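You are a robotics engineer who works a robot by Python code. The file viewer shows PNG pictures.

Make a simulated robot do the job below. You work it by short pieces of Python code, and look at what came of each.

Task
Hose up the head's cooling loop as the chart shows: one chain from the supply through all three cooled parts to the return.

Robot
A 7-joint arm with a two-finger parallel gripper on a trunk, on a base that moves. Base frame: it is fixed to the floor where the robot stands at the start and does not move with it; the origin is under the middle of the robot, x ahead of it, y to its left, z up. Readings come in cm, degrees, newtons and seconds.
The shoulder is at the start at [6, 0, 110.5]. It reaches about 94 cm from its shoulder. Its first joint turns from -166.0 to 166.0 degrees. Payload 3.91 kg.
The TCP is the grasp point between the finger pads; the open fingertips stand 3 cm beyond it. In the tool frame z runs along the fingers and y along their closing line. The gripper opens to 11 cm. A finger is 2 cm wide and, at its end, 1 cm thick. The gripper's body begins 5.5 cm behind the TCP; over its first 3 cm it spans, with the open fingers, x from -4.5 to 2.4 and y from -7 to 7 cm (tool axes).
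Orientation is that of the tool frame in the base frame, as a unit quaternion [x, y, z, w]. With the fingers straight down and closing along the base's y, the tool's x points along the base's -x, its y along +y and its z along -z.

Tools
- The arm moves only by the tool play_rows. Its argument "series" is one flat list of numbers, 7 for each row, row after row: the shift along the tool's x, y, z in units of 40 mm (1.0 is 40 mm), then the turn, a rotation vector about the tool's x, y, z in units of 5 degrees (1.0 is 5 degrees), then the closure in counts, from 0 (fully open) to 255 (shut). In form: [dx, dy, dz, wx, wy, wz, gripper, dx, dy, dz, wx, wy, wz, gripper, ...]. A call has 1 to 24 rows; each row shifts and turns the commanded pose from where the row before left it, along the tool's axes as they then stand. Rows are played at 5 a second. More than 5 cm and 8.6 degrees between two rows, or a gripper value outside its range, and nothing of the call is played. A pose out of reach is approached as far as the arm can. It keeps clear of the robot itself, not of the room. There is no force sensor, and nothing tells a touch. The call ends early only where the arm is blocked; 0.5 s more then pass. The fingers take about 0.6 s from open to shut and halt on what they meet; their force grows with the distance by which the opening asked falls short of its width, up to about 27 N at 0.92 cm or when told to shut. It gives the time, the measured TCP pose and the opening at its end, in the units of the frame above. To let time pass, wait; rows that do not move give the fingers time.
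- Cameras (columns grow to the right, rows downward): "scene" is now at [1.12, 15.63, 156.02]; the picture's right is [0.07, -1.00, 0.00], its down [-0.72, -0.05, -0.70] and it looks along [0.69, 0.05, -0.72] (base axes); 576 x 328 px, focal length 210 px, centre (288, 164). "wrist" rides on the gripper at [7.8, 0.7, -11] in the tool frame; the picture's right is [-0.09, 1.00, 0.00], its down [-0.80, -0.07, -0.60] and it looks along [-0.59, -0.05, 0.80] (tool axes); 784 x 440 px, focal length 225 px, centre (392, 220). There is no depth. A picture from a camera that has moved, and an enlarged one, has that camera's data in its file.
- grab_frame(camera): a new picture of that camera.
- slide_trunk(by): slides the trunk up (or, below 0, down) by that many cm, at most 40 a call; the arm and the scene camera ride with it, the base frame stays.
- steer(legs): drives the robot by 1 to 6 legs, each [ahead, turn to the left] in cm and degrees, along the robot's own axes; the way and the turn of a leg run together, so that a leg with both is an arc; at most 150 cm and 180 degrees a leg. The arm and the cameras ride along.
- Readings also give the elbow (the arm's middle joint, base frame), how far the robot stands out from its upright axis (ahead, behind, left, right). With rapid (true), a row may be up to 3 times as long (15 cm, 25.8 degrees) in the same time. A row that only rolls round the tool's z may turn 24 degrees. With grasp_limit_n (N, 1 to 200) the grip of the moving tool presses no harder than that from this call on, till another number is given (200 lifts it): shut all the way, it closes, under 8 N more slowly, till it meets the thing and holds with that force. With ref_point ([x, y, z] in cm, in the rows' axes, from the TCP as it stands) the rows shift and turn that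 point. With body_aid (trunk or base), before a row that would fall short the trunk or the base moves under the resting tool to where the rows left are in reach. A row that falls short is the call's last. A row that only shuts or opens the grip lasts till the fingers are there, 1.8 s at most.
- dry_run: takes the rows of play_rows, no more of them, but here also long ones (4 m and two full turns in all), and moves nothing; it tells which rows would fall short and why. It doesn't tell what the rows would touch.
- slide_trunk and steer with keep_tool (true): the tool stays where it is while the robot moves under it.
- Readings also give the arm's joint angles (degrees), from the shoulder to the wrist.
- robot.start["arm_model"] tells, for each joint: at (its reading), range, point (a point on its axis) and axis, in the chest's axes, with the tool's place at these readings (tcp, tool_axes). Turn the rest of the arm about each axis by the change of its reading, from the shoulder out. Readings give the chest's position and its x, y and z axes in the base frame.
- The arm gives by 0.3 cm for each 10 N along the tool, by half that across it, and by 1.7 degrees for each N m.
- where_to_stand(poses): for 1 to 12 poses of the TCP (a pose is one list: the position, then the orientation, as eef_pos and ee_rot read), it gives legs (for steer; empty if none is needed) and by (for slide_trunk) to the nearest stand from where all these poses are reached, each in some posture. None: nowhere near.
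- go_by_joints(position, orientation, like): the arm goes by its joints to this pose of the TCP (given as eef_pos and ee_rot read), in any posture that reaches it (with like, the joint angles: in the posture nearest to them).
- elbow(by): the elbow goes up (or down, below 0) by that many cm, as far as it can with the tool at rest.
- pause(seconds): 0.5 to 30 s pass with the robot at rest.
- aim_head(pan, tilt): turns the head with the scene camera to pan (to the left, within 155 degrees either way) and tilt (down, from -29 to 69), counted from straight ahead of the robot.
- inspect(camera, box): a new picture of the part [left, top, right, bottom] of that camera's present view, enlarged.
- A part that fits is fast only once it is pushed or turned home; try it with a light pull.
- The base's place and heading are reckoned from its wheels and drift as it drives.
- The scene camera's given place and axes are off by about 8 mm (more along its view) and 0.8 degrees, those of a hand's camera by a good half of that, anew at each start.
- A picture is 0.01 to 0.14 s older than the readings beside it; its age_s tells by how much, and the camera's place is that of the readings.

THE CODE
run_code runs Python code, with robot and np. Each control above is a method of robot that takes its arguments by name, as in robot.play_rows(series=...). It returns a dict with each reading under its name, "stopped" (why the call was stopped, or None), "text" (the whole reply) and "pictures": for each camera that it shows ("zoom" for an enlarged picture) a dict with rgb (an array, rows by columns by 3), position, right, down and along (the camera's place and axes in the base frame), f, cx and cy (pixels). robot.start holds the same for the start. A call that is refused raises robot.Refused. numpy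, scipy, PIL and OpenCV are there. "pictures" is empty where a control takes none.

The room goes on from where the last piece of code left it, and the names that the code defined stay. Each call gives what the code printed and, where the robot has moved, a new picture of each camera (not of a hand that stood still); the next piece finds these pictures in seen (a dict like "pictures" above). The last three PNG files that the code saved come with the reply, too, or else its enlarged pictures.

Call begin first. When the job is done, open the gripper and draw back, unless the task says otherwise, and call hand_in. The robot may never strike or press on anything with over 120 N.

Request:
begin()

```text
The code runs in /workdir/runs/start0.
time: 0.0
eef_pos: [36.54, -16.4, 115.7]
ee_rot: [0.0, 1.0, 0.0, -0.001]
opening: 11.0
joint angles: [23.3, -3.1, -4.8, 119.9, -0.3, 63.2, -28.0]
elbow: [7.16, -0.88, 148.71]
trunk travel left (down, up): [-55.0, 6.0]
robot x, y, heading: [0.04, -0.08, -0.0]
stands out: [42.0, 25.0, 25.8, 25.8]
chest position: [0.01, -0.0, 110.65]
chest axes: [[1.0, 0.0, 0.0], [0.0, 1.0, 0.0], [0.0, 0.0, 1.0]]
head pan, tilt: [4.1, 45.9]
at 0 s; pictures: scene, wrist
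```

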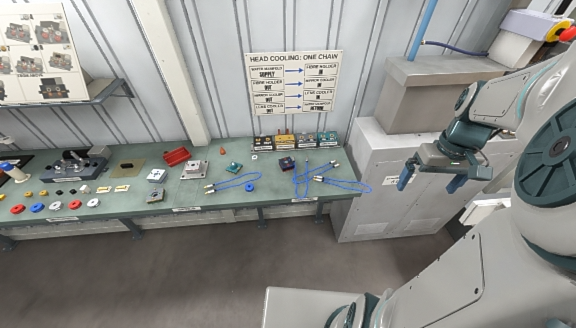

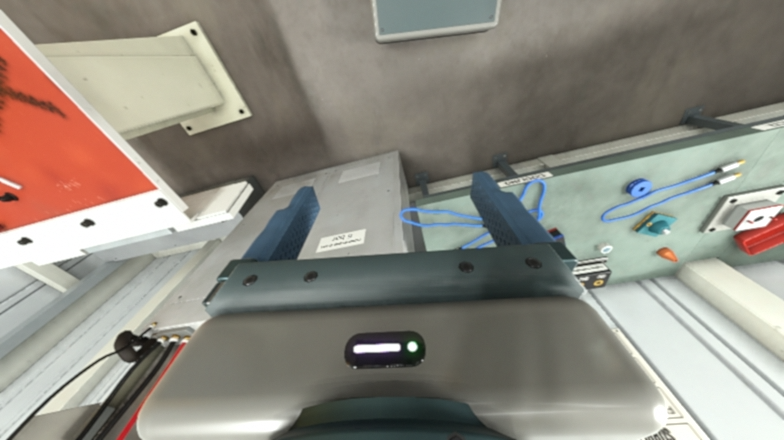

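```python
import numpy as np, json
from PIL import Image
def save(p,name):
    Image.fromarray(np.asarray(p['rgb']).astype(np.uint8)).save(name)
print(robot.start.keys())
print(robot.start['arm_model'])
r=robot.inspect(camera='scene',box=[235,45,355,125]); save(r['pictures']['zoom'],'a.png'); print(r['text'])
r=robot.inspect(camera='scene',box=[240,120,350,180]); save(r['pictures']['zoom'],'b.png')
r=robot.inspect(camera='scene',box=[190,120,385,220]); save(r['pictures']['zoom'],'c.png')
print({k:v for k,v in r['pictures']['zoom'].items() if k!='rgb'})
```

```text
dict_keys(['stopped', 'text', 'time', 'eef_pos', 'ee_rot', 'opening', 'joint angles', 'elbow', 'trunk travel left (down, up)', 'robot x, y, heading', 'stands out', 'chest position', 'chest axes', 'head pan, tilt', 'pictures', 'arm_model'])
{'at': [23.3, -3.1, -4.82, 119.94, -0.35, 63.19, -27.98], 'range': [[-164.0, 164.0], [-84.0, 118.0], [-147.0, 147.0], [2.0, 147.0], [-164.0, 164.0], [-115.0, 115.0], [-172.0, 172.0]], 'point': [[6.0, 0.0, -15.99], [6.0, 0.0, 0.01], [5.43, 0.24, 11.39], [7.44, -0.97, 38.15], [17.76, -6.48, 36.47], [36.51, -16.44, 25.72], [36.51, -16.44, 18.72]], 'axis': [[0.0, 0.0, -1.0], [0.3956, 0.9184, 0.0], [-0.0497, 0.0214, 0.9985], [0.4712, 0.882, 0.0046], [0.7879, -0.4186, -0.4517], [0.4688, 0.8833, -0.0009], [-0.001, -0.0005, -1.0]], 'slides': [False, False, False, False, False, False, False], 'tcp': [36.49, -16.45, 5.22], 'tool_axes': [[-1.0, -0.0005, 0.001], [-0.0005, 1.0, -0.0005], [-0.001, -0.0005, -1.0]]}
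4.10 times; it has an f, cx and cy of its own
{'position': array([  1.12,  15.63, 156.02]), 'right': array([ 0.071 , -0.9975,  0.    ]), 'down': array([-0.716 , -0.051 , -0.6962]), 'along': array([ 0.6945,  0.0494, -0.7178]), 'f': 619.0, 'cx': 289.5, 'cy': 146.3, 'age_s': 0.017}
at 0 s; pictures: a.png, b.png, c.png
```

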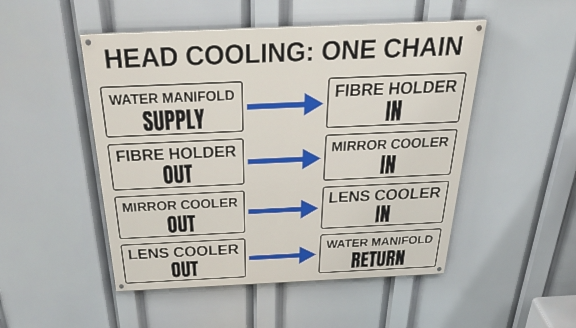

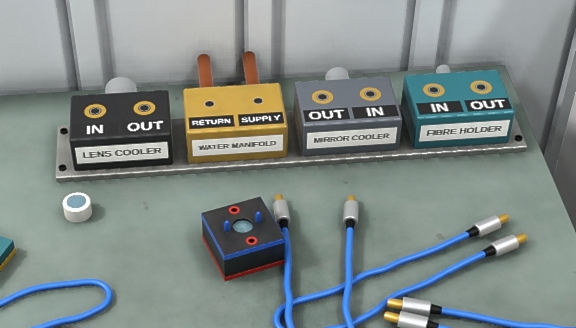

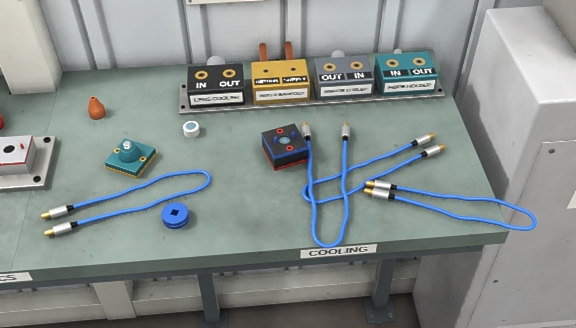

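```python
from scipy.spatial.transform import Rotation as R
import cv2, time
def ray(p,u,v):
    d=np.array(p['along'])+(u-p['cx'])/p['f']*np.array(p['right'])+(v-p['cy'])/p['f']*np.array(p['down'])
    return np.array(p['position'],float), d/np.linalg.norm(d)
def onz(p,u,v,z):
    o,d=ray(p,u,v); return o+d*(z-o[2])/d[2]
def proj(p,X):
    d=np.array(X,float)-np.array(p['position']); z=d@np.array(p['along'])
    return np.array([p['cx']+p['f']*(d@np.array(p['right']))/z, p['cy']+p['f']*(d@np.array(p['down']))/z])
def tri(obs):
    A=np.zeros((3,3));b=np.zeros(3)
    rs=[ray(*o) for o in obs]
    for o,d in rs:
        M=np.eye(3)-np.outer(d,d);A+=M;b+=M@o
    X=np.linalg.solve(A,b)
    return X,[round(float(np.linalg.norm(np.cross(X-o,d))),2) for o,d in rs]
np.set_printoptions(precision=2,suppress=True)
S0=robot.start['pictures']['scene'];W0=robot.start['pictures']['wrist']
print({k:v for k,v in W0.items() if k!='rgb'})
print(tri([(S0,249.5,187),(W0,639,187)]))
print(tri([(S0,222.5,152),(W0,667,254)]))
print(tri([(S0,254,157),(W0,607,249)]))
print(tri([(S0,372,190),(W0,401,215)]))
```

```text
{'position': array([ 28.59, -15.67, 126.77]), 'right': array([ 0.09,  1.  , -0.  ]), 'down': array([ 0.8 , -0.07,  0.59]), 'along': array([ 0.59, -0.05, -0.81]), 'f': 225.3, 'cx': 392.0, 'cy': 220.0, 'age_s': 0.016}
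(array([56.97, 36.68, 82.28]), [0.1, 0.1])
(array([78.62, 55.11, 82.6 ]), [0.17, 0.17])
(array([75.59, 38.09, 82.69]), [0.11, 0.11])
(array([ 58.21, -16.29,  84.11]), [0.31, 0.31])
at 0 s; pictures: none, as the robot has not moved
```

```python
ims=[]
for pan,tilt in [(-50,35),(50,35),(0,69),(4,46)]:
    r=robot.aim_head(pan=pan,tilt=tilt)
    p=robot.grab_frame(camera='scene')['pictures']['scene']
    ims.append(p['rgb']); print(p['position'],p['along'])
Image.fromarray(np.vstack([np.hstack(ims[:2]),np.hstack(ims[2:])])).save('a.png')
print(r['text'])
```

```text
[ -1.43   7.61 157.78] [ 0.53 -0.63 -0.57]
[ -1.43  22.41 157.78] [ 0.53  0.63 -0.57]
[ -1.67  15.02 153.04] [ 0.36  0.   -0.93]
[  1.1   15.61 155.99] [ 0.69  0.05 -0.72]
time: 6.6
eef_pos: [36.54, -16.4, 115.7]
ee_rot: [0.0, 1.0, 0.0, -0.001]
opening: 11.0
joint angles: [23.3, -3.1, -4.8, 119.9, -0.4, 63.2, -28.0]
elbow: [7.16, -0.88, 148.71]
trunk travel left (down, up): [-55.0, 6.0]
robot x, y, heading: [0.04, -0.08, -0.0]
stands out: [42.0, 25.0, 25.8, 25.8]
chest position: [0.01, -0.0, 110.65]
chest axes: [[1.0, 0.0, 0.0], [0.0, 1.0, 0.0], [0.0, 0.0, 1.0]]
head pan, tilt: [3.9, 46.1]
at 7 s; pictures: scene, wrist, a.png
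```

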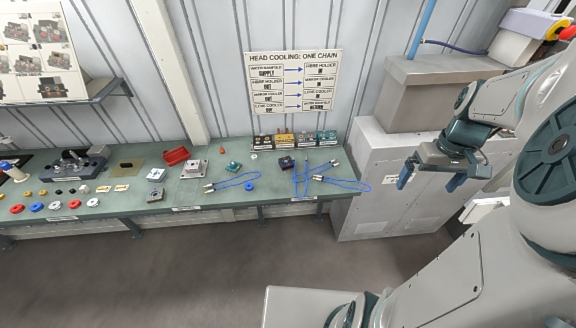

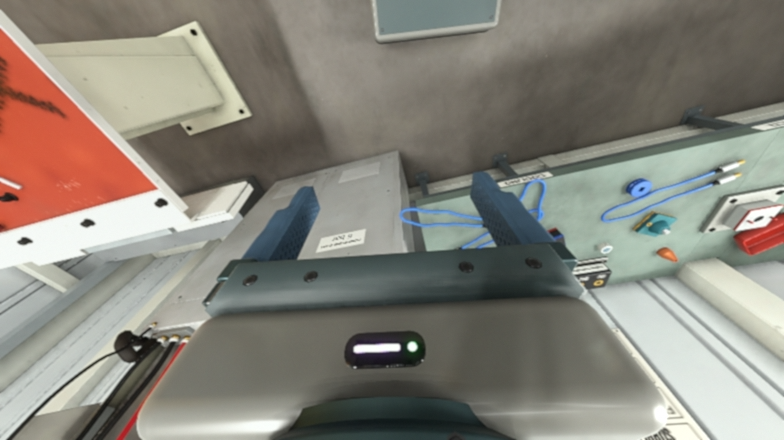

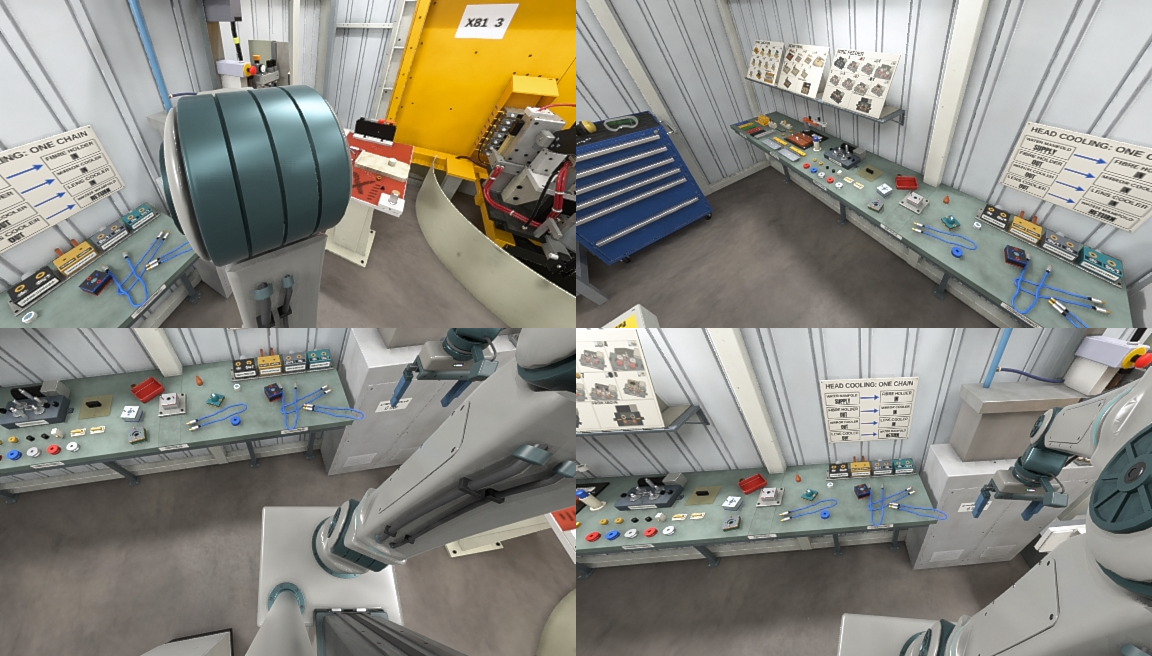

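```python
ST={'r':r,'g':0}
def upd(r):
    ST['r']=r; return r
def cur():
    r=ST['r']; return np.array(r['eef_pos'],float), R.from_quat(r['ee_rot'])
def mkrows(p0,R0,wps,g,step=3.0,astep=7.0):
    rows=[]
    for (p1,R1) in wps:
        p1=np.array(p1,float)
        rv=(R0.inv()*R1).as_rotvec()
        n=max(1,int(np.ceil(max(np.linalg.norm(p1-p0)/step,np.degrees(np.linalg.norm(rv))/astep)-1e-6)))
        for i in range(n):
            Ri=R0*R.from_rotvec(rv*i/n)
            d=Ri.inv().apply((p1-p0)/n)
            rows.append(list(d/4.0)+list(np.degrees(rv/n)/5.0)+[g])
        p0,R0=p1,R1
    return rows
def play(rows,**kw):
    for i in range(0,len(rows),24):
        r=upd(robot.play_rows(series=[float(x) for row in rows[i:i+24] for x in row],**kw))
        if r['stopped']:
            print('STOPPED',r['stopped']); print(r['text']); break
    return r
def move(p1,R1=None,g=None,step=3.0,astep=7.0,**kw):
    p0,R0=cur()
    if R1 is None:R1=R0
    if g is not None: ST['g']=g
    r=play(mkrows(p0,R0,[(p1,R1)],ST['g'],step,astep),**kw)
    p,Rr=cur()
    print('at',p,'err',p-np.array(p1),'aerr %.2f'%np.degrees((Rr.inv()*R1).magnitude()),'open',r['opening'],'q',r['joint angles'])
    return r
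def dry(wps):
    p0,R0=cur()
    rows=mkrows(p0,R0,wps,ST['g'],step=15,astep=25)
    return robot.dry_run(series=[float(x) for row in rows for x in row])['text']
DOWN=R.from_quat([0,1,0,0])
def ori(yaw,tilt):
    # tilt: fingers lean forward (along yaw heading) from straight down; camera on the rear/under side
    return R.from_euler('z',yaw,degrees=True)*R.from_euler('y',-tilt,degrees=True)*DOWN
def grab(c='wrist'):
    return robot.grab_frame(camera=c)['pictures'][c]
def zoom(c,box,name=None):
    p=robot.inspect(camera=c,box=[int(b) for b in box])['pictures']['zoom']
    if name: save(p,name)
    return p
print(ori(0,30).as_matrix())
r=move([55,15,108],ori(0,0))
W1=grab()
```

```text
[[-0.87  0.    0.5 ]
 [ 0.    1.    0.  ]
 [-0.5   0.   -0.87]]
at [ 54.91  15.1  107.96] err [-0.09  0.1  -0.04] aerr 0.16 open 11.0 q [-7.4, 25.3, 13.0, 96.5, -6.5, 59.1, 22.5]
at 10 s; pictures: scene, wrist
```

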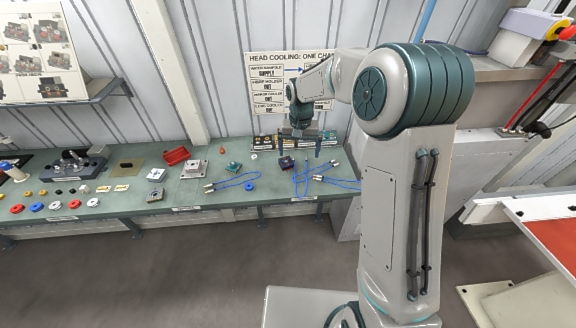

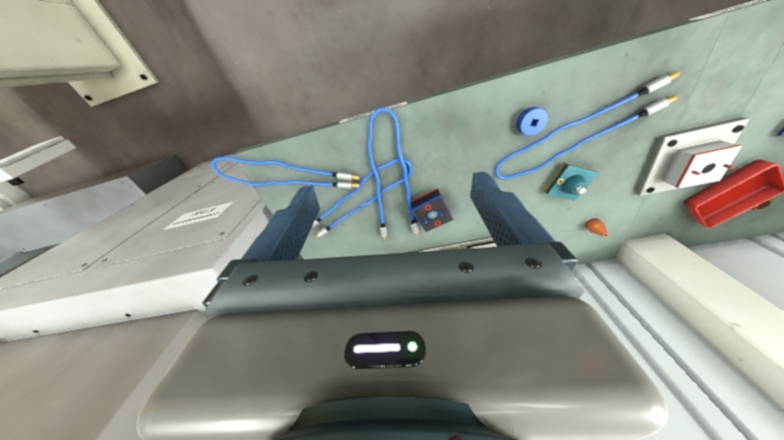

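```python
Z1a=zoom('wrist',[290,95,470,245],'a.png')
Z1b=zoom('wrist',[480,55,700,200],'b.png')
r=move([68,15,100],ori(0,25))
W2=grab()
Z2=zoom('wrist',[270,120,530,266],'c.png')
```

```text
at [ 67.9   15.06 100.1 ] err [-0.1   0.06  0.1 ] aerr 0.31 open 11.0 q [-13.4, 37.5, 3.1, 92.8, -19.0, 26.4, 30.8]
at 11 s; pictures: scene, wrist, a.png, b.png, c.png
```

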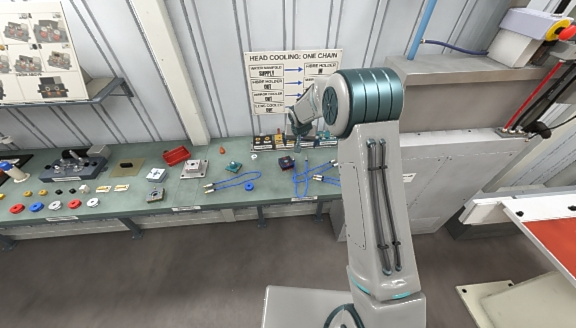

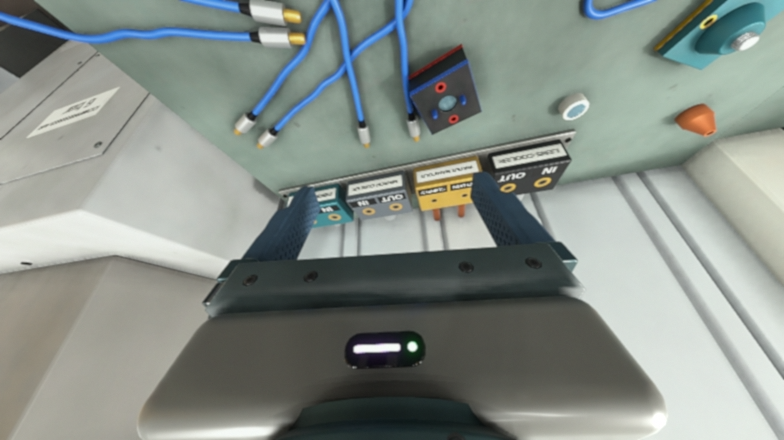

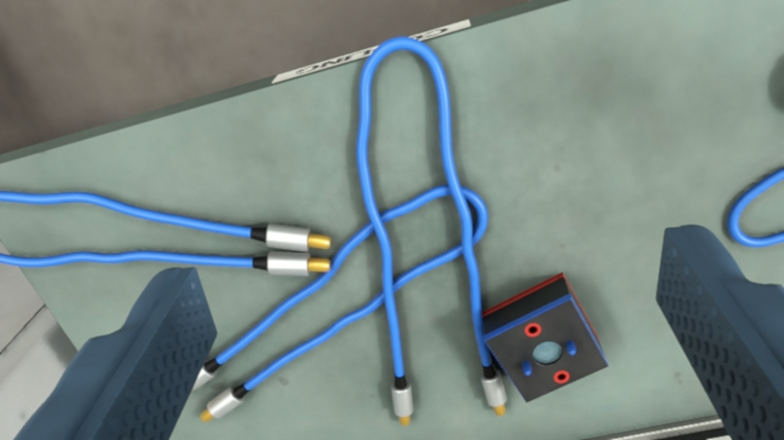

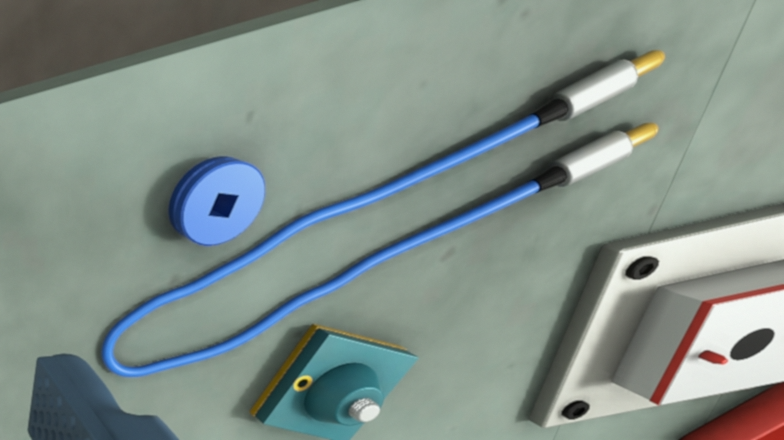

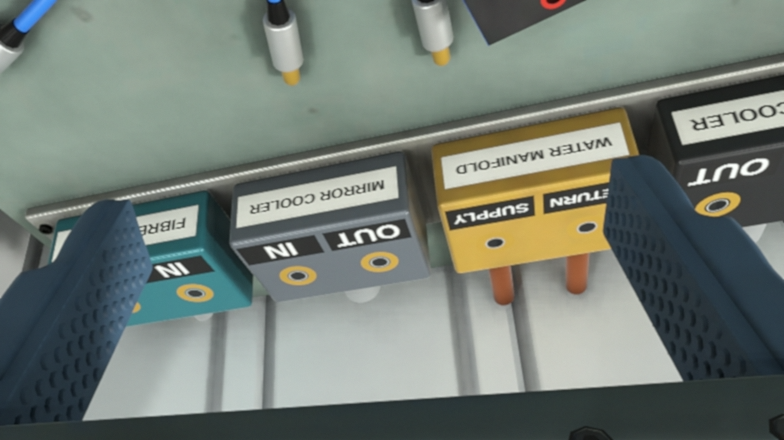

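```python
# scene zoom b: box [240,120,350,180]
Sb=dict(S0); k=576/ (110*1.0)
Sb=zoom('scene',[240,120,350,180]); print(Sb['f'],Sb['cx'],Sb['cy'])
for n,s,w in [('mir out',(322,97),(379,262)),('mir in',(371,94),(298,275)),('supply',(258,101),(495,243)),('return',(209,104),(587,227)),('lens out',(144,107),(718,204)),('fib in',(435,90),(195,293))]:
    print(n,tri([(Sb,*s),(Z2,*w)]))
print('plugs',tri([(Z1a,404,421),(Z2,291,79)]),tri([(Z1a,501,412),(Z2,442,59)]))
Z=81.7
for n,p,pts in [('A1',Z1b,[(663,57),(632,70),(565,104),(538,118)]),('A2',Z1b,[(657,129),(627,140),(563,171),(538,184)]),
  ('D1',Z1a,[(331,242),(308,240),(267,236),(251,233)]),('D2',Z1a,[(331,265),(308,264),(268,264),(253,263)]),
  ('B1',Z1a,[(405,425),(404,415),(402,390),(400,377)]),('B2',Z1a,[(502,415),(499,404),(493,380),(488,366)]),('C2',Z1a,[(202,418),(212,410),(234,395),(245,387)])]:
    P=[onz(p,*q,Z) for q in pts]; print(n,np.array(P)[:,:2].tolist(),[round(np.linalg.norm(P[i]-P[i+1]),2) for i in range(3)])
print('edge',onz(W1,750,0,81),onz(W1,245,150,81),onz(W1,275,215,81))
```

```text
1097.3 251.3 237.3
mir out (array([83.1 , 14.65, 90.34]), [0.07, 0.07])
mir in (array([86.68, 10.02, 88.35]), [0.33, 0.33])
supply (array([83.85, 20.48, 89.11]), [0.27, 0.27])
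return (array([85.39, 25.43, 87.41]), [0.38, 0.38])
lens out (array([85.41, 32.04, 86.63]), [0.33, 0.33])
fib in (array([89.63,  3.47, 87.08]), [0.45, 0.45])
plugs (array([75.1 , 11.97, 86.68]), [0.02, 0.02]) (array([79.07, 18.44, 81.9 ]), [0.15, 0.15])
A1 [[52.86238592524878, 55.52074023886462], [53.27321072942239, 54.42943565261284], [54.444570997567496, 52.13822984217294], [54.94706568763978, 51.188250610977555]] [np.float64(1.17), np.float64(2.57), np.float64(1.07)]
A2 [[55.94483639580485, 57.172407678253286], [56.3215231095545, 56.03027939675482], [57.508738005215825, 53.72504895000767], [58.03237563229143, 52.816467315210794]] [np.float64(1.2), np.float64(2.59), np.float64(1.05)]
D1 [[64.5049994540052, 8.442587497459957], [64.24883266004004, 7.057252422093141], [63.76620817431208, 4.60743539525007], [63.48547614488366, 3.679786089069337]] [np.float64(1.41), np.float64(2.5), np.float64(0.97)]
D2 [[66.06633671112431, 8.16779737611866], [65.87036929689228, 6.737582538710031], [65.65017928488162, 4.228671368428127], [65.49877745210293, 3.304785403968161]] [np.float64(1.44), np.float64(2.52), np.float64(0.94)]
B1 [[79.77566371417092, 11.36899911902584], [78.79124074636611, 11.40128974468442], [76.43167949150323, 11.514648131360278], [75.25124045730779, 11.503233302014205]] [np.float64(0.98), np.float64(2.36), np.float64(1.18)]
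B2 [[79.42286446455358, 18.63424381703905], [78.3464998647844, 18.438174898268954], [76.09419281330972, 18.06594111836518], [74.82665155189186, 17.753311329151103]] [np.float64(1.09), np.float64(2.28), np.float64(1.31)]
C2 [[77.7747995208806, -3.603690751782823], [77.07947350914263, -2.6445000812568775], [75.830796336103, -0.6590678747847907], [75.17774778008967, 0.31955357400511275]] [np.float64(1.18), np.float64(2.35), np.float64(1.18)]
edge [45.71 59.82 81.  ] [ 58.07 -10.23  81.  ] [ 71.65 -10.47  81.  ]
at 11 s; pictures: 023_zoom.png
```

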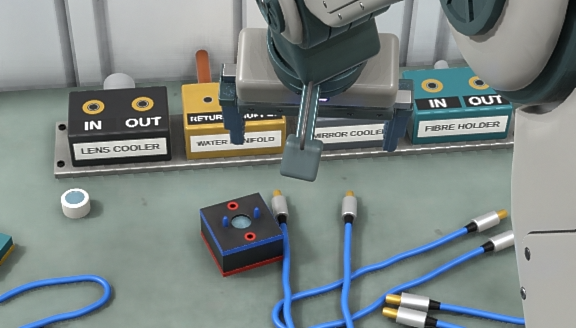

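```python
print('cab floor corner',onz(W0,400,152,0),onz(S0,338,242,0))
r=move([48,12,108],ori(0,10))
r=upd(robot.steer(legs=[[0,30],[18,0],[0,-20]]))
print(r['text'])
```

```text
cab floor corner [ 73.78 -15.18   0.  ] [ 72.19 -17.52   0.  ]
at [ 48.14  11.94 108.01] err [ 0.14 -0.06  0.01] aerr 0.27 open 11.0 q [-8.3, 10.7, 10.0, 118.3, -7.8, 41.9, 23.2]
time: 17.8
eef_pos: [59.99, 29.83, 108.03]
ee_rot: [-0.09, 0.992, 0.009, 0.087]
opening: 11.0
joint angles: [-8.1, 10.8, 10.0, 118.2, -7.3, 41.9, 23.2]
elbow: [30.85, 14.32, 147.18]
trunk travel left (down, up): [-55.0, 6.0]
robot x, y, heading: [14.75, 9.07, 10.7]
stands out: [51.6, 25.3, 25.8, 25.8]
chest position: [14.91, 9.22, 110.47]
chest axes: [[0.9822, 0.1877, -0.0001], [-0.1877, 0.9822, 0.0], [0.0001, 0.0, 1.0]]
head pan, tilt: [3.9, 46.1]
at 18 s; pictures: scene, wrist
```

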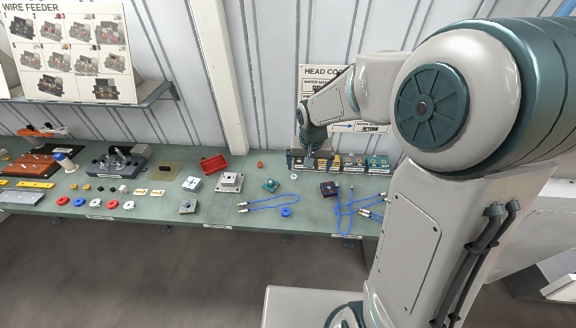

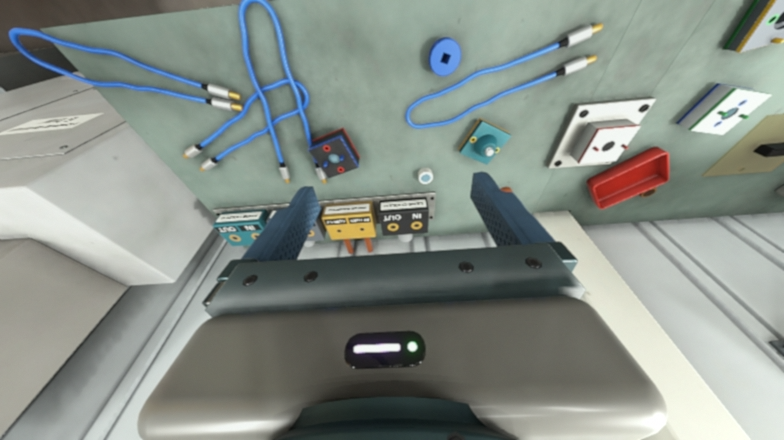

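```python
VIEWS=[]
def shot():
    rr=robot.grab_frame(camera='wrist'); p=rr['pictures']['wrist']
    p['tcp']=np.array(ST['r']['eef_pos']); p['rot']=np.array(ST['r']['ee_rot'])
    return p
print(robot.grab_frame(camera='wrist').keys())
for pos,yaw,tilt in [([80,24,100],10,10),([80,10,98],10,30),([76,24,96],10,45)]:
    move(pos,ori(yaw,tilt)); VIEWS.append(shot())
Image.fromarray(np.vstack([v['rgb'][:280] for v in VIEWS])).save('a.png')
```

```text
dict_keys(['stopped', 'text', 'taken', 'pictures'])
at [ 79.83  24.06 100.02] err [-0.17  0.06  0.02] aerr 0.41 open 11.0 q [2.4, 38.9, 7.0, 87.4, -6.9, 44.2, 7.7]
at [79.99 10.01 98.18] err [-0.01  0.01  0.18] aerr 0.41 open 11.0 q [23.5, 33.6, 13.3, 107.5, -5.7, 10.0, -8.0]
at [76.07 23.98 95.96] err [ 0.07 -0.02 -0.04] aerr 0.33 open 11.0 q [-7.5, 33.1, -3.6, 121.1, 7.9, -18.9, -2.3]
at 23 s; pictures: scene, wrist, a.png
```

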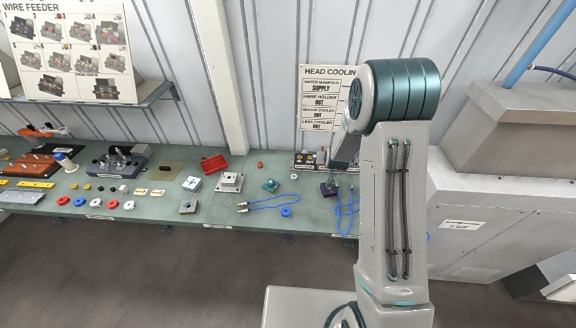

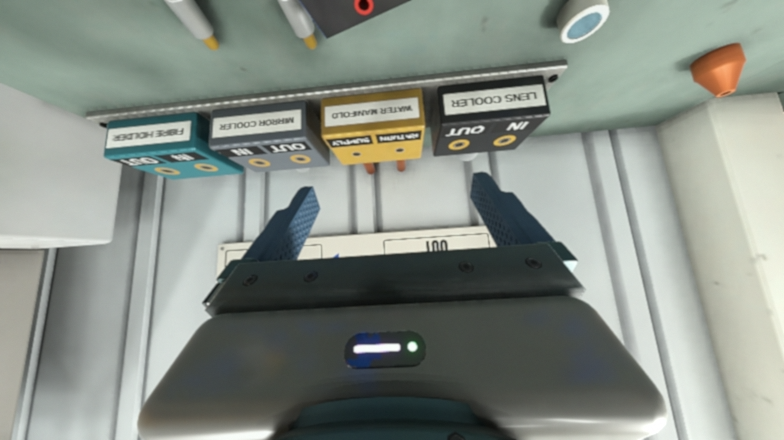

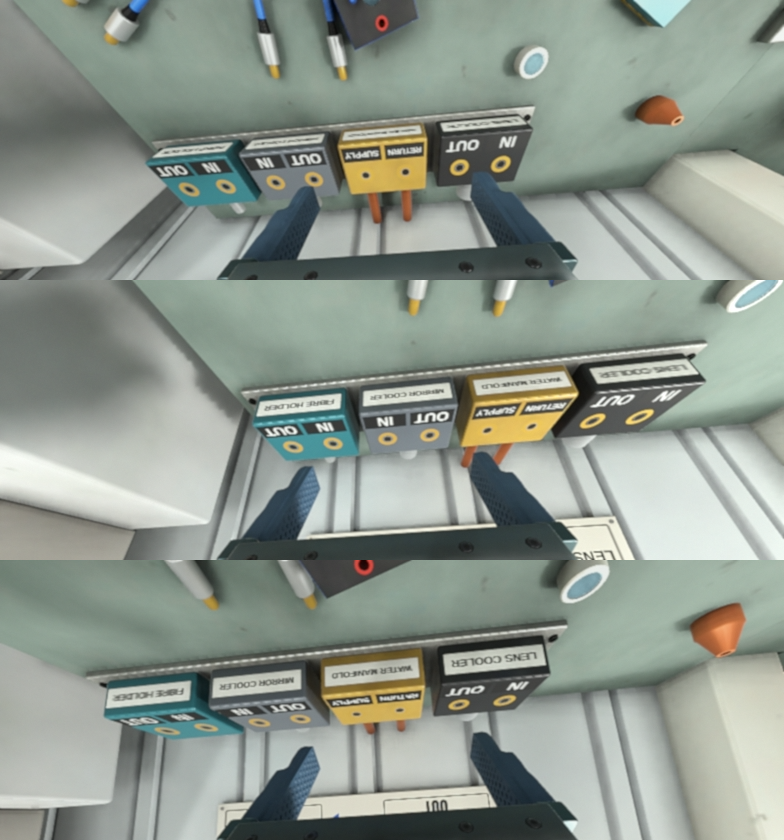

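```python
names=['Fout','Fin','Min','Mout','Sup','Ret','Lout','Lin']
px=[[(189,189),(225,186),(276,182),(315,179),(366,175),(406,172),(459,167),(501,164)],
[(293,166),(333,163),(388,159),(430,155),(488,150),(532,146),(593,141),(639,137)],
[(167,171),(206,167),(259,163),(301,159),(357,154),(400,150),(459,145),(505,141)]]
SOCK={}
for i,n in enumerate(names):
    X,e=tri([(VIEWS[k],*px[k][i]) for k in range(3)]); SOCK[n]=X; print(n,X,e)
def zsock(p_full):
    out={}
    for n in names:
        u,v=proj(p_full,SOCK[n])
        if 20<u<764 and 15<v<250:
            out[n]=zoom('wrist',[u-65,max(0,v-37),u+65,max(0,v-37)+74])
    return out
CAL=[]
def calshot():
    p=shot(); p['z']=zsock(p); CAL.append(p); return p
calshot()
for pos,yaw,tilt in [([80,10,98],10,30),([83,20,98],10,0),([82,20,99],55,10),([82,14,99],-35,10),([83,22,101],95,0),([82,14,101],-70,0),([78,18,108],10,15)]:
    move(pos,ori(yaw,tilt)); calshot()
ims=[cv2.resize(v['rgb'][:280],(588,210)) for v in CAL]
Image.fromarray(np.vstack([np.hstack(ims[i:i+2]) for i in range(0,8,2)])).save('a.png')
Image.fromarray(np.vstack([np.hstack([cv2.resize(CAL[k]['z'][n]['rgb'],(392,220)) for n in ['Fin','Sup','Lout']]) for k in [0,1,2]])).save('b.png')
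```

```text
Fout [90.36 -0.04 87.17] [0.08, 0.1, 0.1]
Fin [89.55  4.59 87.14] [0.04, 0.05, 0.06]
Min [88.4  10.87 87.22] [0.15, 0.07, 0.1]
Mout [87.68 15.59 87.09] [0.18, 0.09, 0.13]
Sup [86.49 21.8  87.15] [0.12, 0.06, 0.1]
Ret [85.71 26.49 87.1 ] [0.16, 0.08, 0.14]
Lout [84.45 32.59 87.21] [0.14, 0.07, 0.1]
Lin [83.73 37.38 87.12] [0.18, 0.11, 0.13]
at [80.16 10.04 97.84] err [ 0.16  0.04 -0.16] aerr 0.52 open 11.0 q [25.8, 34.3, 16.1, 107.0, -8.7, 10.8, -5.9]
at [82.96 19.93 98.05] err [-0.04 -0.07  0.05] aerr 0.16 open 11.0 q [7.5, 48.5, 9.8, 72.3, -8.7, 59.8, 4.2]
at [81.96 20.01 98.84] err [-0.04  0.01 -0.16] aerr 0.29 open 11.0 q [19.5, 44.9, 24.5, 82.0, -13.1, 49.3, -39.1]
at [82.09 14.08 99.22] err [0.09 0.08 0.22] aerr 0.49 open 11.0 q [0.5, 41.3, -7.2, 84.5, -2.1, 46.6, 42.0]
at [ 82.9   21.86 100.89] err [-0.1  -0.14 -0.11] aerr 0.54 open 11.0 q [15.4, 49.6, 27.9, 70.1, -23.0, 65.9, -71.2]
at [ 81.98  14.   101.09] err [-0.02  0.    0.09] aerr 0.40 open 11.0 q [2.1, 43.6, -8.9, 76.1, 7.1, 60.5, 69.2]
at [ 77.97  18.12 107.81] err [-0.03  0.12 -0.19] aerr 0.55 open 11.0 q [10.2, 27.2, 9.5, 94.3, -5.9, 44.1, 1.8]
at 43 s; pictures: scene, wrist, a.png, b.png
```

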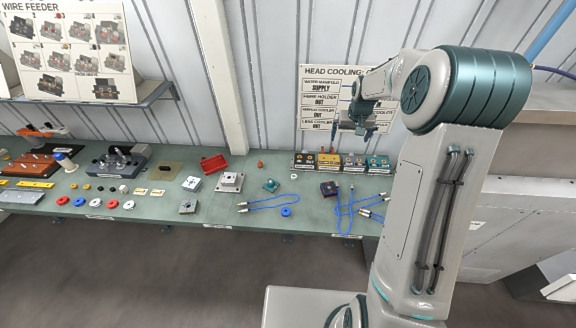

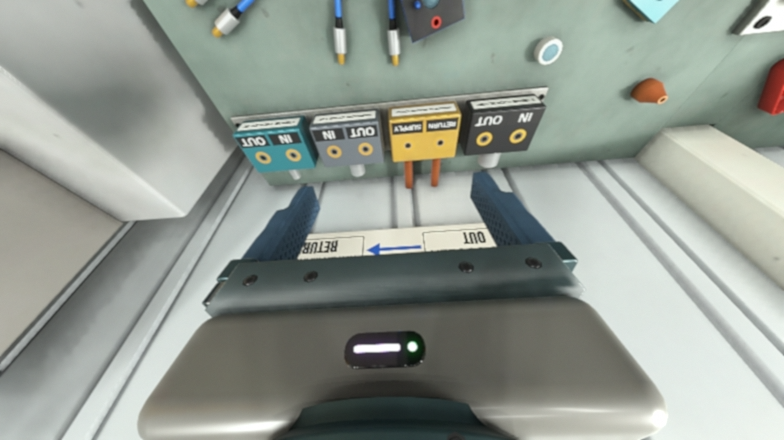

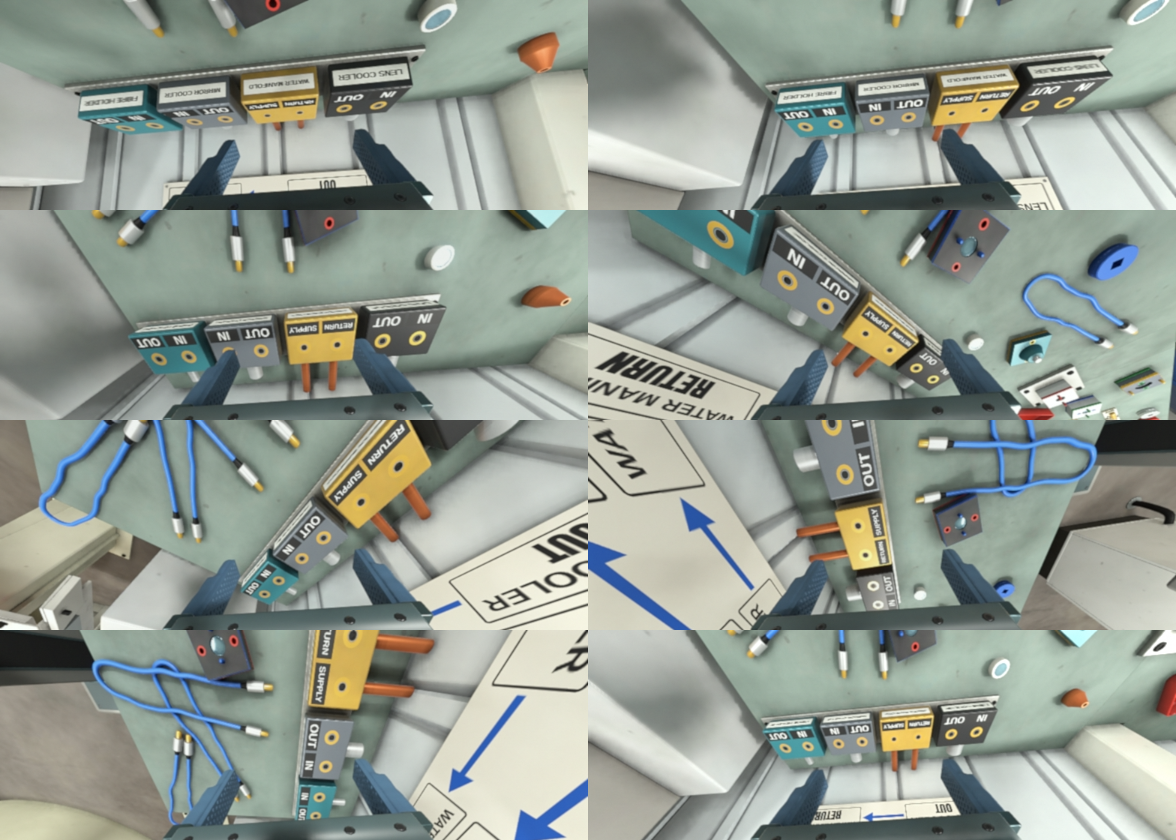

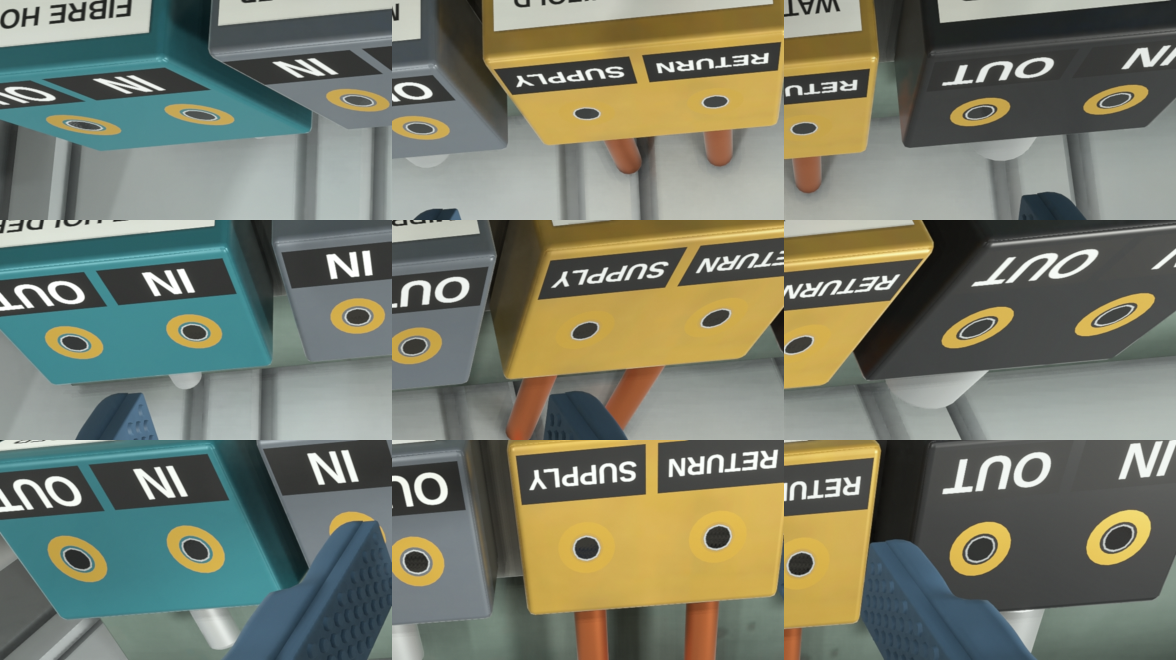

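```python
from scipy import ndimage as ndi
from scipy.optimize import least_squares
def findhole(p,X,rad=0.4):
    u,v=proj(p,X); dist=(np.array(X)-p['position'])@p['along']; s=p['f']/dist
    g=np.asarray(p['rgb']).astype(float).mean(2)
    m=g<95
    lab,n=ndi.label(m); best=None
    o,d=ray(p,u,v)
    for i in range(1,n+1):
        ys,xs=np.nonzero(lab==i)
        if len(ys)<20 or len(ys)>6*s*s: continue
        c=np.array([xs.mean()+.5,ys.mean()+.5])
        if np.linalg.norm(c-[u,v])>1.0*s: continue
        # back-project to plane
        D=p['along'][None]+((xs+.5-p['cx'])/p['f'])[:,None]*p['right'][None]+((ys+.5-p['cy'])/p['f'])[:,None]*p['down'][None]
        P=p['position'][None]+D*((X[2]-p['position'][2])/D[:,2])[:,None]
        ev=np.sqrt(np.linalg.eigvalsh(np.cov(P[:,:2].T)))*2
        if ev[0]>0.28 and ev[1]<0.6 and ev[1]/ev[0]<1.25:
            if best is None or ev[0]<best[1][0]: best=(c,ev)
    return best
OBS=[]
for k,v in enumerate(CAL):
    for n,z in v['z'].items():
        b=findhole(z,SOCK[n])
        if b is not None:
            OBS.append((k,n,z,b[0])); print(k,n,onz(z,*b[0],87.15)-SOCK[n],b[1])
```

```text
0 Fout [ 0.42 -0.22 -0.02] [0.38 0.4 ]
0 Fin [ 0.37 -0.16  0.01] [0.38 0.43]
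0 Min [ 0.33 -0.14 -0.07] [0.39 0.42]
0 Mout [ 0.18 -0.16  0.06] [0.4  0.43]
0 Sup [ 0.24 -0.11 -0.  ] [0.41 0.43]
0 Ret [ 0.14 -0.11  0.05] [0.41 0.42]
0 Lout [ 0.23  0.02 -0.06] [0.41 0.42]
0 Lin [ 0.1  -0.11  0.03] [0.39 0.42]
1 Fout [-0.01 -0.15 -0.02] [0.41 0.43]
1 Fin [-0.03 -0.11  0.01] [0.42 0.43]
1 Min [-0.03 -0.16 -0.07] [0.42 0.42]
1 Mout [-0.15 -0.2   0.06] [0.42 0.43]
1 Sup [-0.08 -0.19 -0.  ] [0.42 0.43]
1 Ret [-0.15 -0.22  0.05] [0.41 0.42]
1 Lout [-0.02 -0.12 -0.06] [0.41 0.43]
1 Lin [-0.14 -0.25  0.03] [0.41 0.43]
2 Fout [ 0.02 -0.06 -0.02] [0.43 0.44]
2 Fin [-0.02 -0.02  0.01] [0.42 0.43]
2 Mout [-0.13 -0.11  0.06] [0.43 0.43]
2 Sup [-0.07 -0.1  -0.  ] [0.43 0.43]
2 Ret [-0.14 -0.13  0.05] [0.43 0.43]
2 Lout [-0.02 -0.02 -0.06] [0.42 0.43]
2 Lin [-0.15 -0.15  0.03] [0.42 0.43]
3 Fin [-0.02  0.06  0.01] [0.44 0.44]
3 Min [-0.    0.02 -0.07] [0.43 0.43]
3 Mout [-0.11 -0.01  0.06] [0.43 0.44]
3 Sup [-0.04  0.02 -0.  ] [0.42 0.43]
3 Ret [-0.11  0.02  0.05] [0.42 0.43]
3 Lout [ 0.02  0.17 -0.06] [0.42 0.43]
3 Lin [-0.1   0.08  0.03] [0.41 0.42]
4 Fout [-0.12  0.11 -0.02] [0.41 0.43]
4 Fin [-0.16  0.12  0.01] [0.42 0.43]
4 Min [-0.15  0.03 -0.07] [0.42 0.42]
4 Mout [-0.27 -0.05  0.06] [0.42 0.43]
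4 Sup [-0.21 -0.08 -0.  ] [0.42 0.43]
4 Ret [-0.27 -0.14  0.05] [0.43 0.43]
5 Mout [-0.24 -0.04  0.06] [0.43 0.43]
5 Sup [-0.17 -0.01 -0.  ] [0.43 0.43]
5 Ret [-0.24 -0.02  0.05] [0.42 0.43]
6 Fout [ 0.06 -0.03 -0.02] [0.41 0.42]
6 Fin [ 0.01 -0.01  0.01] [0.42 0.43]
6 Min [ 0.02 -0.08 -0.07] [0.42 0.43]
6 Mout [-0.11 -0.13  0.06] [0.42 0.43]
6 Sup [-0.06 -0.14 -0.  ] [0.43 0.43]
7 Fout [ 0.11 -0.11 -0.02] [0.42 0.43]
7 Fin [ 0.08 -0.05  0.01] [0.42 0.43]
7 Min [ 0.07 -0.08 -0.07] [0.41 0.42]
7 Mout [-0.05 -0.11  0.06] [0.42 0.43]
7 Sup [ 0.   -0.07 -0.  ] [0.42 0.42]
7 Ret [-0.08 -0.08  0.05] [0.43 0.43]
7 Lout [ 0.04  0.06 -0.06] [0.41 0.42]
7 Lin [-0.09 -0.05  0.03] [0.42 0.43]
at 43 s; pictures: none, as the robot has not moved
```

```python
def camR(p): return np.array([p['right'],p['down'],p['along']]).T
def corr(p,c):
    q=dict(p); M=camR(p)
    q['position']=np.array(p['position'])+M@c[:3]
    M2=M@R.from_rotvec(np.radians(c[3:6])).as_matrix()
    q['right'],q['down'],q['along']=M2.T
    if len(c)>6: q['f']=p['f']*(1+c[6]/100)
    return q
def res(x,usef=False,pern=True):
    c=x[:7].copy(); P=x[7:31].reshape(8,3); E=x[31:].reshape(-1,6)
    if not usef: c[6]=0
    out=[]
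    for k,n,z,uv in OBS:
        q=corr(corr(z,E[k]),c)
        out+=list((proj(q,P[names.index(n)])-uv)/0.7)
    out+=list(c[:3]/0.4)+list(c[3:6]/0.4)+[x[6]/1.0]
    out+=list((E[:,:3]/0.03).ravel())+list((E[:,3:]/0.08).ravel())
    return np.array(out)
x0=np.r_[np.zeros(7),np.array([SOCK[n] for n in names]).ravel(),np.zeros(6*len(CAL))]
for usef in [True,False]:
    s=least_squares(res,x0,args=(usef,))
    print('cost',s.cost,'rms',np.sqrt(np.mean(s.fun[:2*len(OBS)]**2))*.7,'c',s.x[:7])
    print(s.x[7:31].reshape(8,3)); print(s.x[31:].reshape(-1,6))
    cov=np.linalg.inv(s.jac.T@s.jac); print('sd',np.sqrt(np.diag(cov))[:13])
for v in CAL:
    Rt=R.from_quat(v['rot']); print(Rt.inv().apply(v['position']-v['tcp']), np.round(Rt.inv().apply(v['along']),4).tolist())
```

```text
cost 22.70535255902384 rms 0.2177817669715219 c [ 0.01  0.14 -0.33  0.03 -0.15  0.18  0.23]
[[90.36 -0.28 87.24]
 [89.51  4.43 87.27]
 [88.37 10.72 87.28]
 [87.52 15.42 87.3 ]
 [86.4  21.68 87.34]
 [85.56 26.36 87.34]
 [84.43 32.6  87.36]
 [83.59 37.27 87.38]]
[[ 0.06  0.01 -0.04  0.   -0.03  0.09]
 [ 0.02  0.01  0.02 -0.06  0.05  0.01]
 [-0.01 -0.01  0.    0.04  0.07  0.  ]
 [-0.02 -0.04  0.02  0.09  0.04 -0.08]
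 [-0.01  0.07 -0.01 -0.17 -0.03  0.06]
 [-0.02 -0.03  0.    0.1  -0.03 -0.06]
 [-0.03  0.   -0.02 -0.03 -0.06 -0.03]
 [ 0.   -0.02  0.03  0.03 -0.01  0.01]]
sd [0.04 0.06 0.08 0.09 0.1  0.09 0.23 0.06 0.06 0.07 0.05 0.05 0.07]
cost 23.246842851033346 rms 0.22718404341150894 c [ 0.01  0.16 -0.28  0.06 -0.15  0.18 -0.  ]
[[90.37 -0.3  87.23]
 [89.52  4.41 87.25]
 [88.38 10.71 87.26]
 [87.53 15.42 87.29]
 [86.41 21.68 87.32]
 [85.56 26.37 87.33]
 [84.44 32.62 87.35]
 [83.6  37.3  87.37]]
[[ 0.07  0.01 -0.04  0.01 -0.03  0.09]
 [ 0.02  0.01  0.02 -0.06  0.05  0.01]
 [-0.01 -0.01  0.01  0.04  0.08  0.  ]
 [-0.01 -0.04  0.01  0.1   0.03 -0.06]
 [-0.02  0.07 -0.02 -0.17 -0.03  0.05]
 [-0.02 -0.02 -0.    0.09 -0.03 -0.06]
 [-0.03  0.   -0.02 -0.04 -0.06 -0.03]
 [ 0.   -0.02  0.04  0.02 -0.01  0.01]]
sd [0.04 0.06 0.07 0.08 0.1  0.09 1.   0.06 0.06 0.07 0.05 0.05 0.07]
[  7.6    0.58 -10.88] [-0.5917, -0.0505, 0.8045]
[  7.82   0.73 -11.11] [-0.5932, -0.0517, 0.8035]
[  7.73   0.75 -11.15] [-0.5917, -0.0542, 0.8042]
[  7.66   0.65 -11.26] [-0.5925, -0.0529, 0.8039]
[  7.96   0.76 -10.92] [-0.5922, -0.0521, 0.8041]
[  7.78   0.68 -11.15] [-0.5926, -0.0526, 0.8039]
[  7.91   0.81 -11.01] [-0.5918, -0.0505, 0.8046]
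[  7.76   0.75 -11.1 ] [-0.5942, -0.0529, 0.8025]
at 43 s; pictures: none, as the robot has not moved
```

```python
CC=s.x[:6].copy()
for i,n in enumerate(names): SOCK[n]=s.x[7:31].reshape(8,3)[i]
print(ST['r']['eef_pos'],ST['r']['ee_rot'],CAL[-1]['position'])
for i in range(3):
    r=upd(robot.pause(seconds=0.5)); p=grab()
    print(r['eef_pos'],r['ee_rot'],p['position'],np.round(p['along'],4).tolist(),r['joint angles'],r['chest position'])
for i in range(4):
    r=play([[0,0,0,0,0,0,0]]); p=grab()
    print(r['eef_pos'],r['ee_rot'],p['position'],np.round(p['along'],4).tolist(),r['joint angles'],r['chest position'])
for i in range(6):
    r=play([[0,0.25*(-1)**i,0,0,0,0,0]]); p=grab()
    print(r['eef_pos'],r['ee_rot'],p['position'],np.round(p['along'],4).tolist(),r['joint angles'],r['chest position'])
print(r['pictures'].keys())
```

```text
[77.97, 18.12, 107.81] [-0.09, 0.988, 0.009, 0.128] [ 67.67  17.04 116.57]
[77.96, 18.09, 107.84] [-0.089, 0.988, 0.01, 0.129] [ 67.65  17.02 116.6 ] [0.7765, 0.0845, -0.6244] [10.3, 27.1, 9.5, 94.3, -5.8, 44.1, 1.8] [14.95, 9.23, 110.52]
[77.97, 18.1, 107.84] [-0.089, 0.988, 0.01, 0.128] [ 67.66  17.03 116.59] [0.7765, 0.0844, -0.6244] [10.3, 27.1, 9.5, 94.3, -5.8, 44.1, 1.8] [14.96, 9.23, 110.52]
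[77.97, 18.1, 107.84] [-0.089, 0.988, 0.01, 0.128] [ 67.66  17.03 116.59] [0.7765, 0.0844, -0.6244] [10.3, 27.1, 9.5, 94.3, -5.8, 44.1, 1.8] [14.96, 9.23, 110.52]
[77.97, 18.1, 107.84] [-0.089, 0.988, 0.01, 0.128] [ 67.66  17.03 116.59] [0.7765, 0.0843, -0.6244] [10.3, 27.1, 9.5, 94.3, -5.8, 44.1, 1.8] [14.96, 9.23, 110.52]
[77.97, 18.1, 107.84] [-0.089, 0.988, 0.01, 0.128] [ 67.66  17.03 116.59] [0.7765, 0.0844, -0.6244] [10.3, 27.1, 9.5, 94.3, -5.8, 44.1, 1.8] [14.96, 9.23, 110.52]
[77.97, 18.1, 107.84] [-0.089, 0.988, 0.01, 0.128] [ 67.66  17.03 116.59] [0.7765, 0.0844, -0.6244] [10.3, 27.1, 9.5, 94.3, -5.8, 44.1, 1.8] [14.96, 9.23, 110.52]
[77.97, 18.1, 107.84] [-0.089, 0.988, 0.01, 0.128] [ 67.66  17.03 116.59] [0.7765, 0.0844, -0.6244] [10.3, 27.1, 9.5, 94.3, -5.8, 44.1, 1.8] [14.96, 9.23, 110.52]
[77.76, 19.05, 107.86] [-0.089, 0.988, 0.01, 0.128] [ 67.61  17.99 116.65] [0.7756, 0.0844, -0.6255] [9.1, 27.0, 9.4, 94.4, -6.1, 44.2, 3.2] [14.97, 9.21, 110.52]
[77.98, 18.13, 107.91] [-0.089, 0.988, 0.01, 0.128] [ 67.69  17.05 116.77] [0.7758, 0.0851, -0.6252] [10.2, 27.1, 9.5, 94.4, -5.7, 44.1, 1.8] [14.96, 9.24, 110.52]
[77.79, 19.18, 107.92] [-0.089, 0.988, 0.01, 0.129] [ 67.57  18.09 116.57] [0.7764, 0.0866, -0.6243] [9.1, 27.1, 9.3, 94.4, -6.1, 44.1, 3.1] [14.96, 9.26, 110.52]
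[77.98, 18.08, 107.89] [-0.089, 0.988, 0.01, 0.129] [ 67.72  17.05 116.5 ] [0.7767, 0.0859, -0.624] [10.2, 27.1, 9.4, 94.4, -5.7, 44.0, 1.7] [14.95, 9.25, 110.52]
[77.9, 19.16, 107.88] [-0.089, 0.988, 0.01, 0.128] [ 67.54  18.17 116.53] [0.7765, 0.0838, -0.6245] [9.0, 27.2, 9.2, 94.4, -6.1, 44.0, 3.1] [14.96, 9.27, 110.52]
[77.91, 18.13, 107.92] [-0.089, 0.988, 0.01, 0.129] [ 67.64  17.16 116.71] [0.7746, 0.0861, -0.6266] [10.2, 27.1, 9.3, 94.3, -5.7, 44.1, 1.7] [14.96, 9.24, 110.52]
dict_keys([])
at 49 s; pictures: scene, wrist
```

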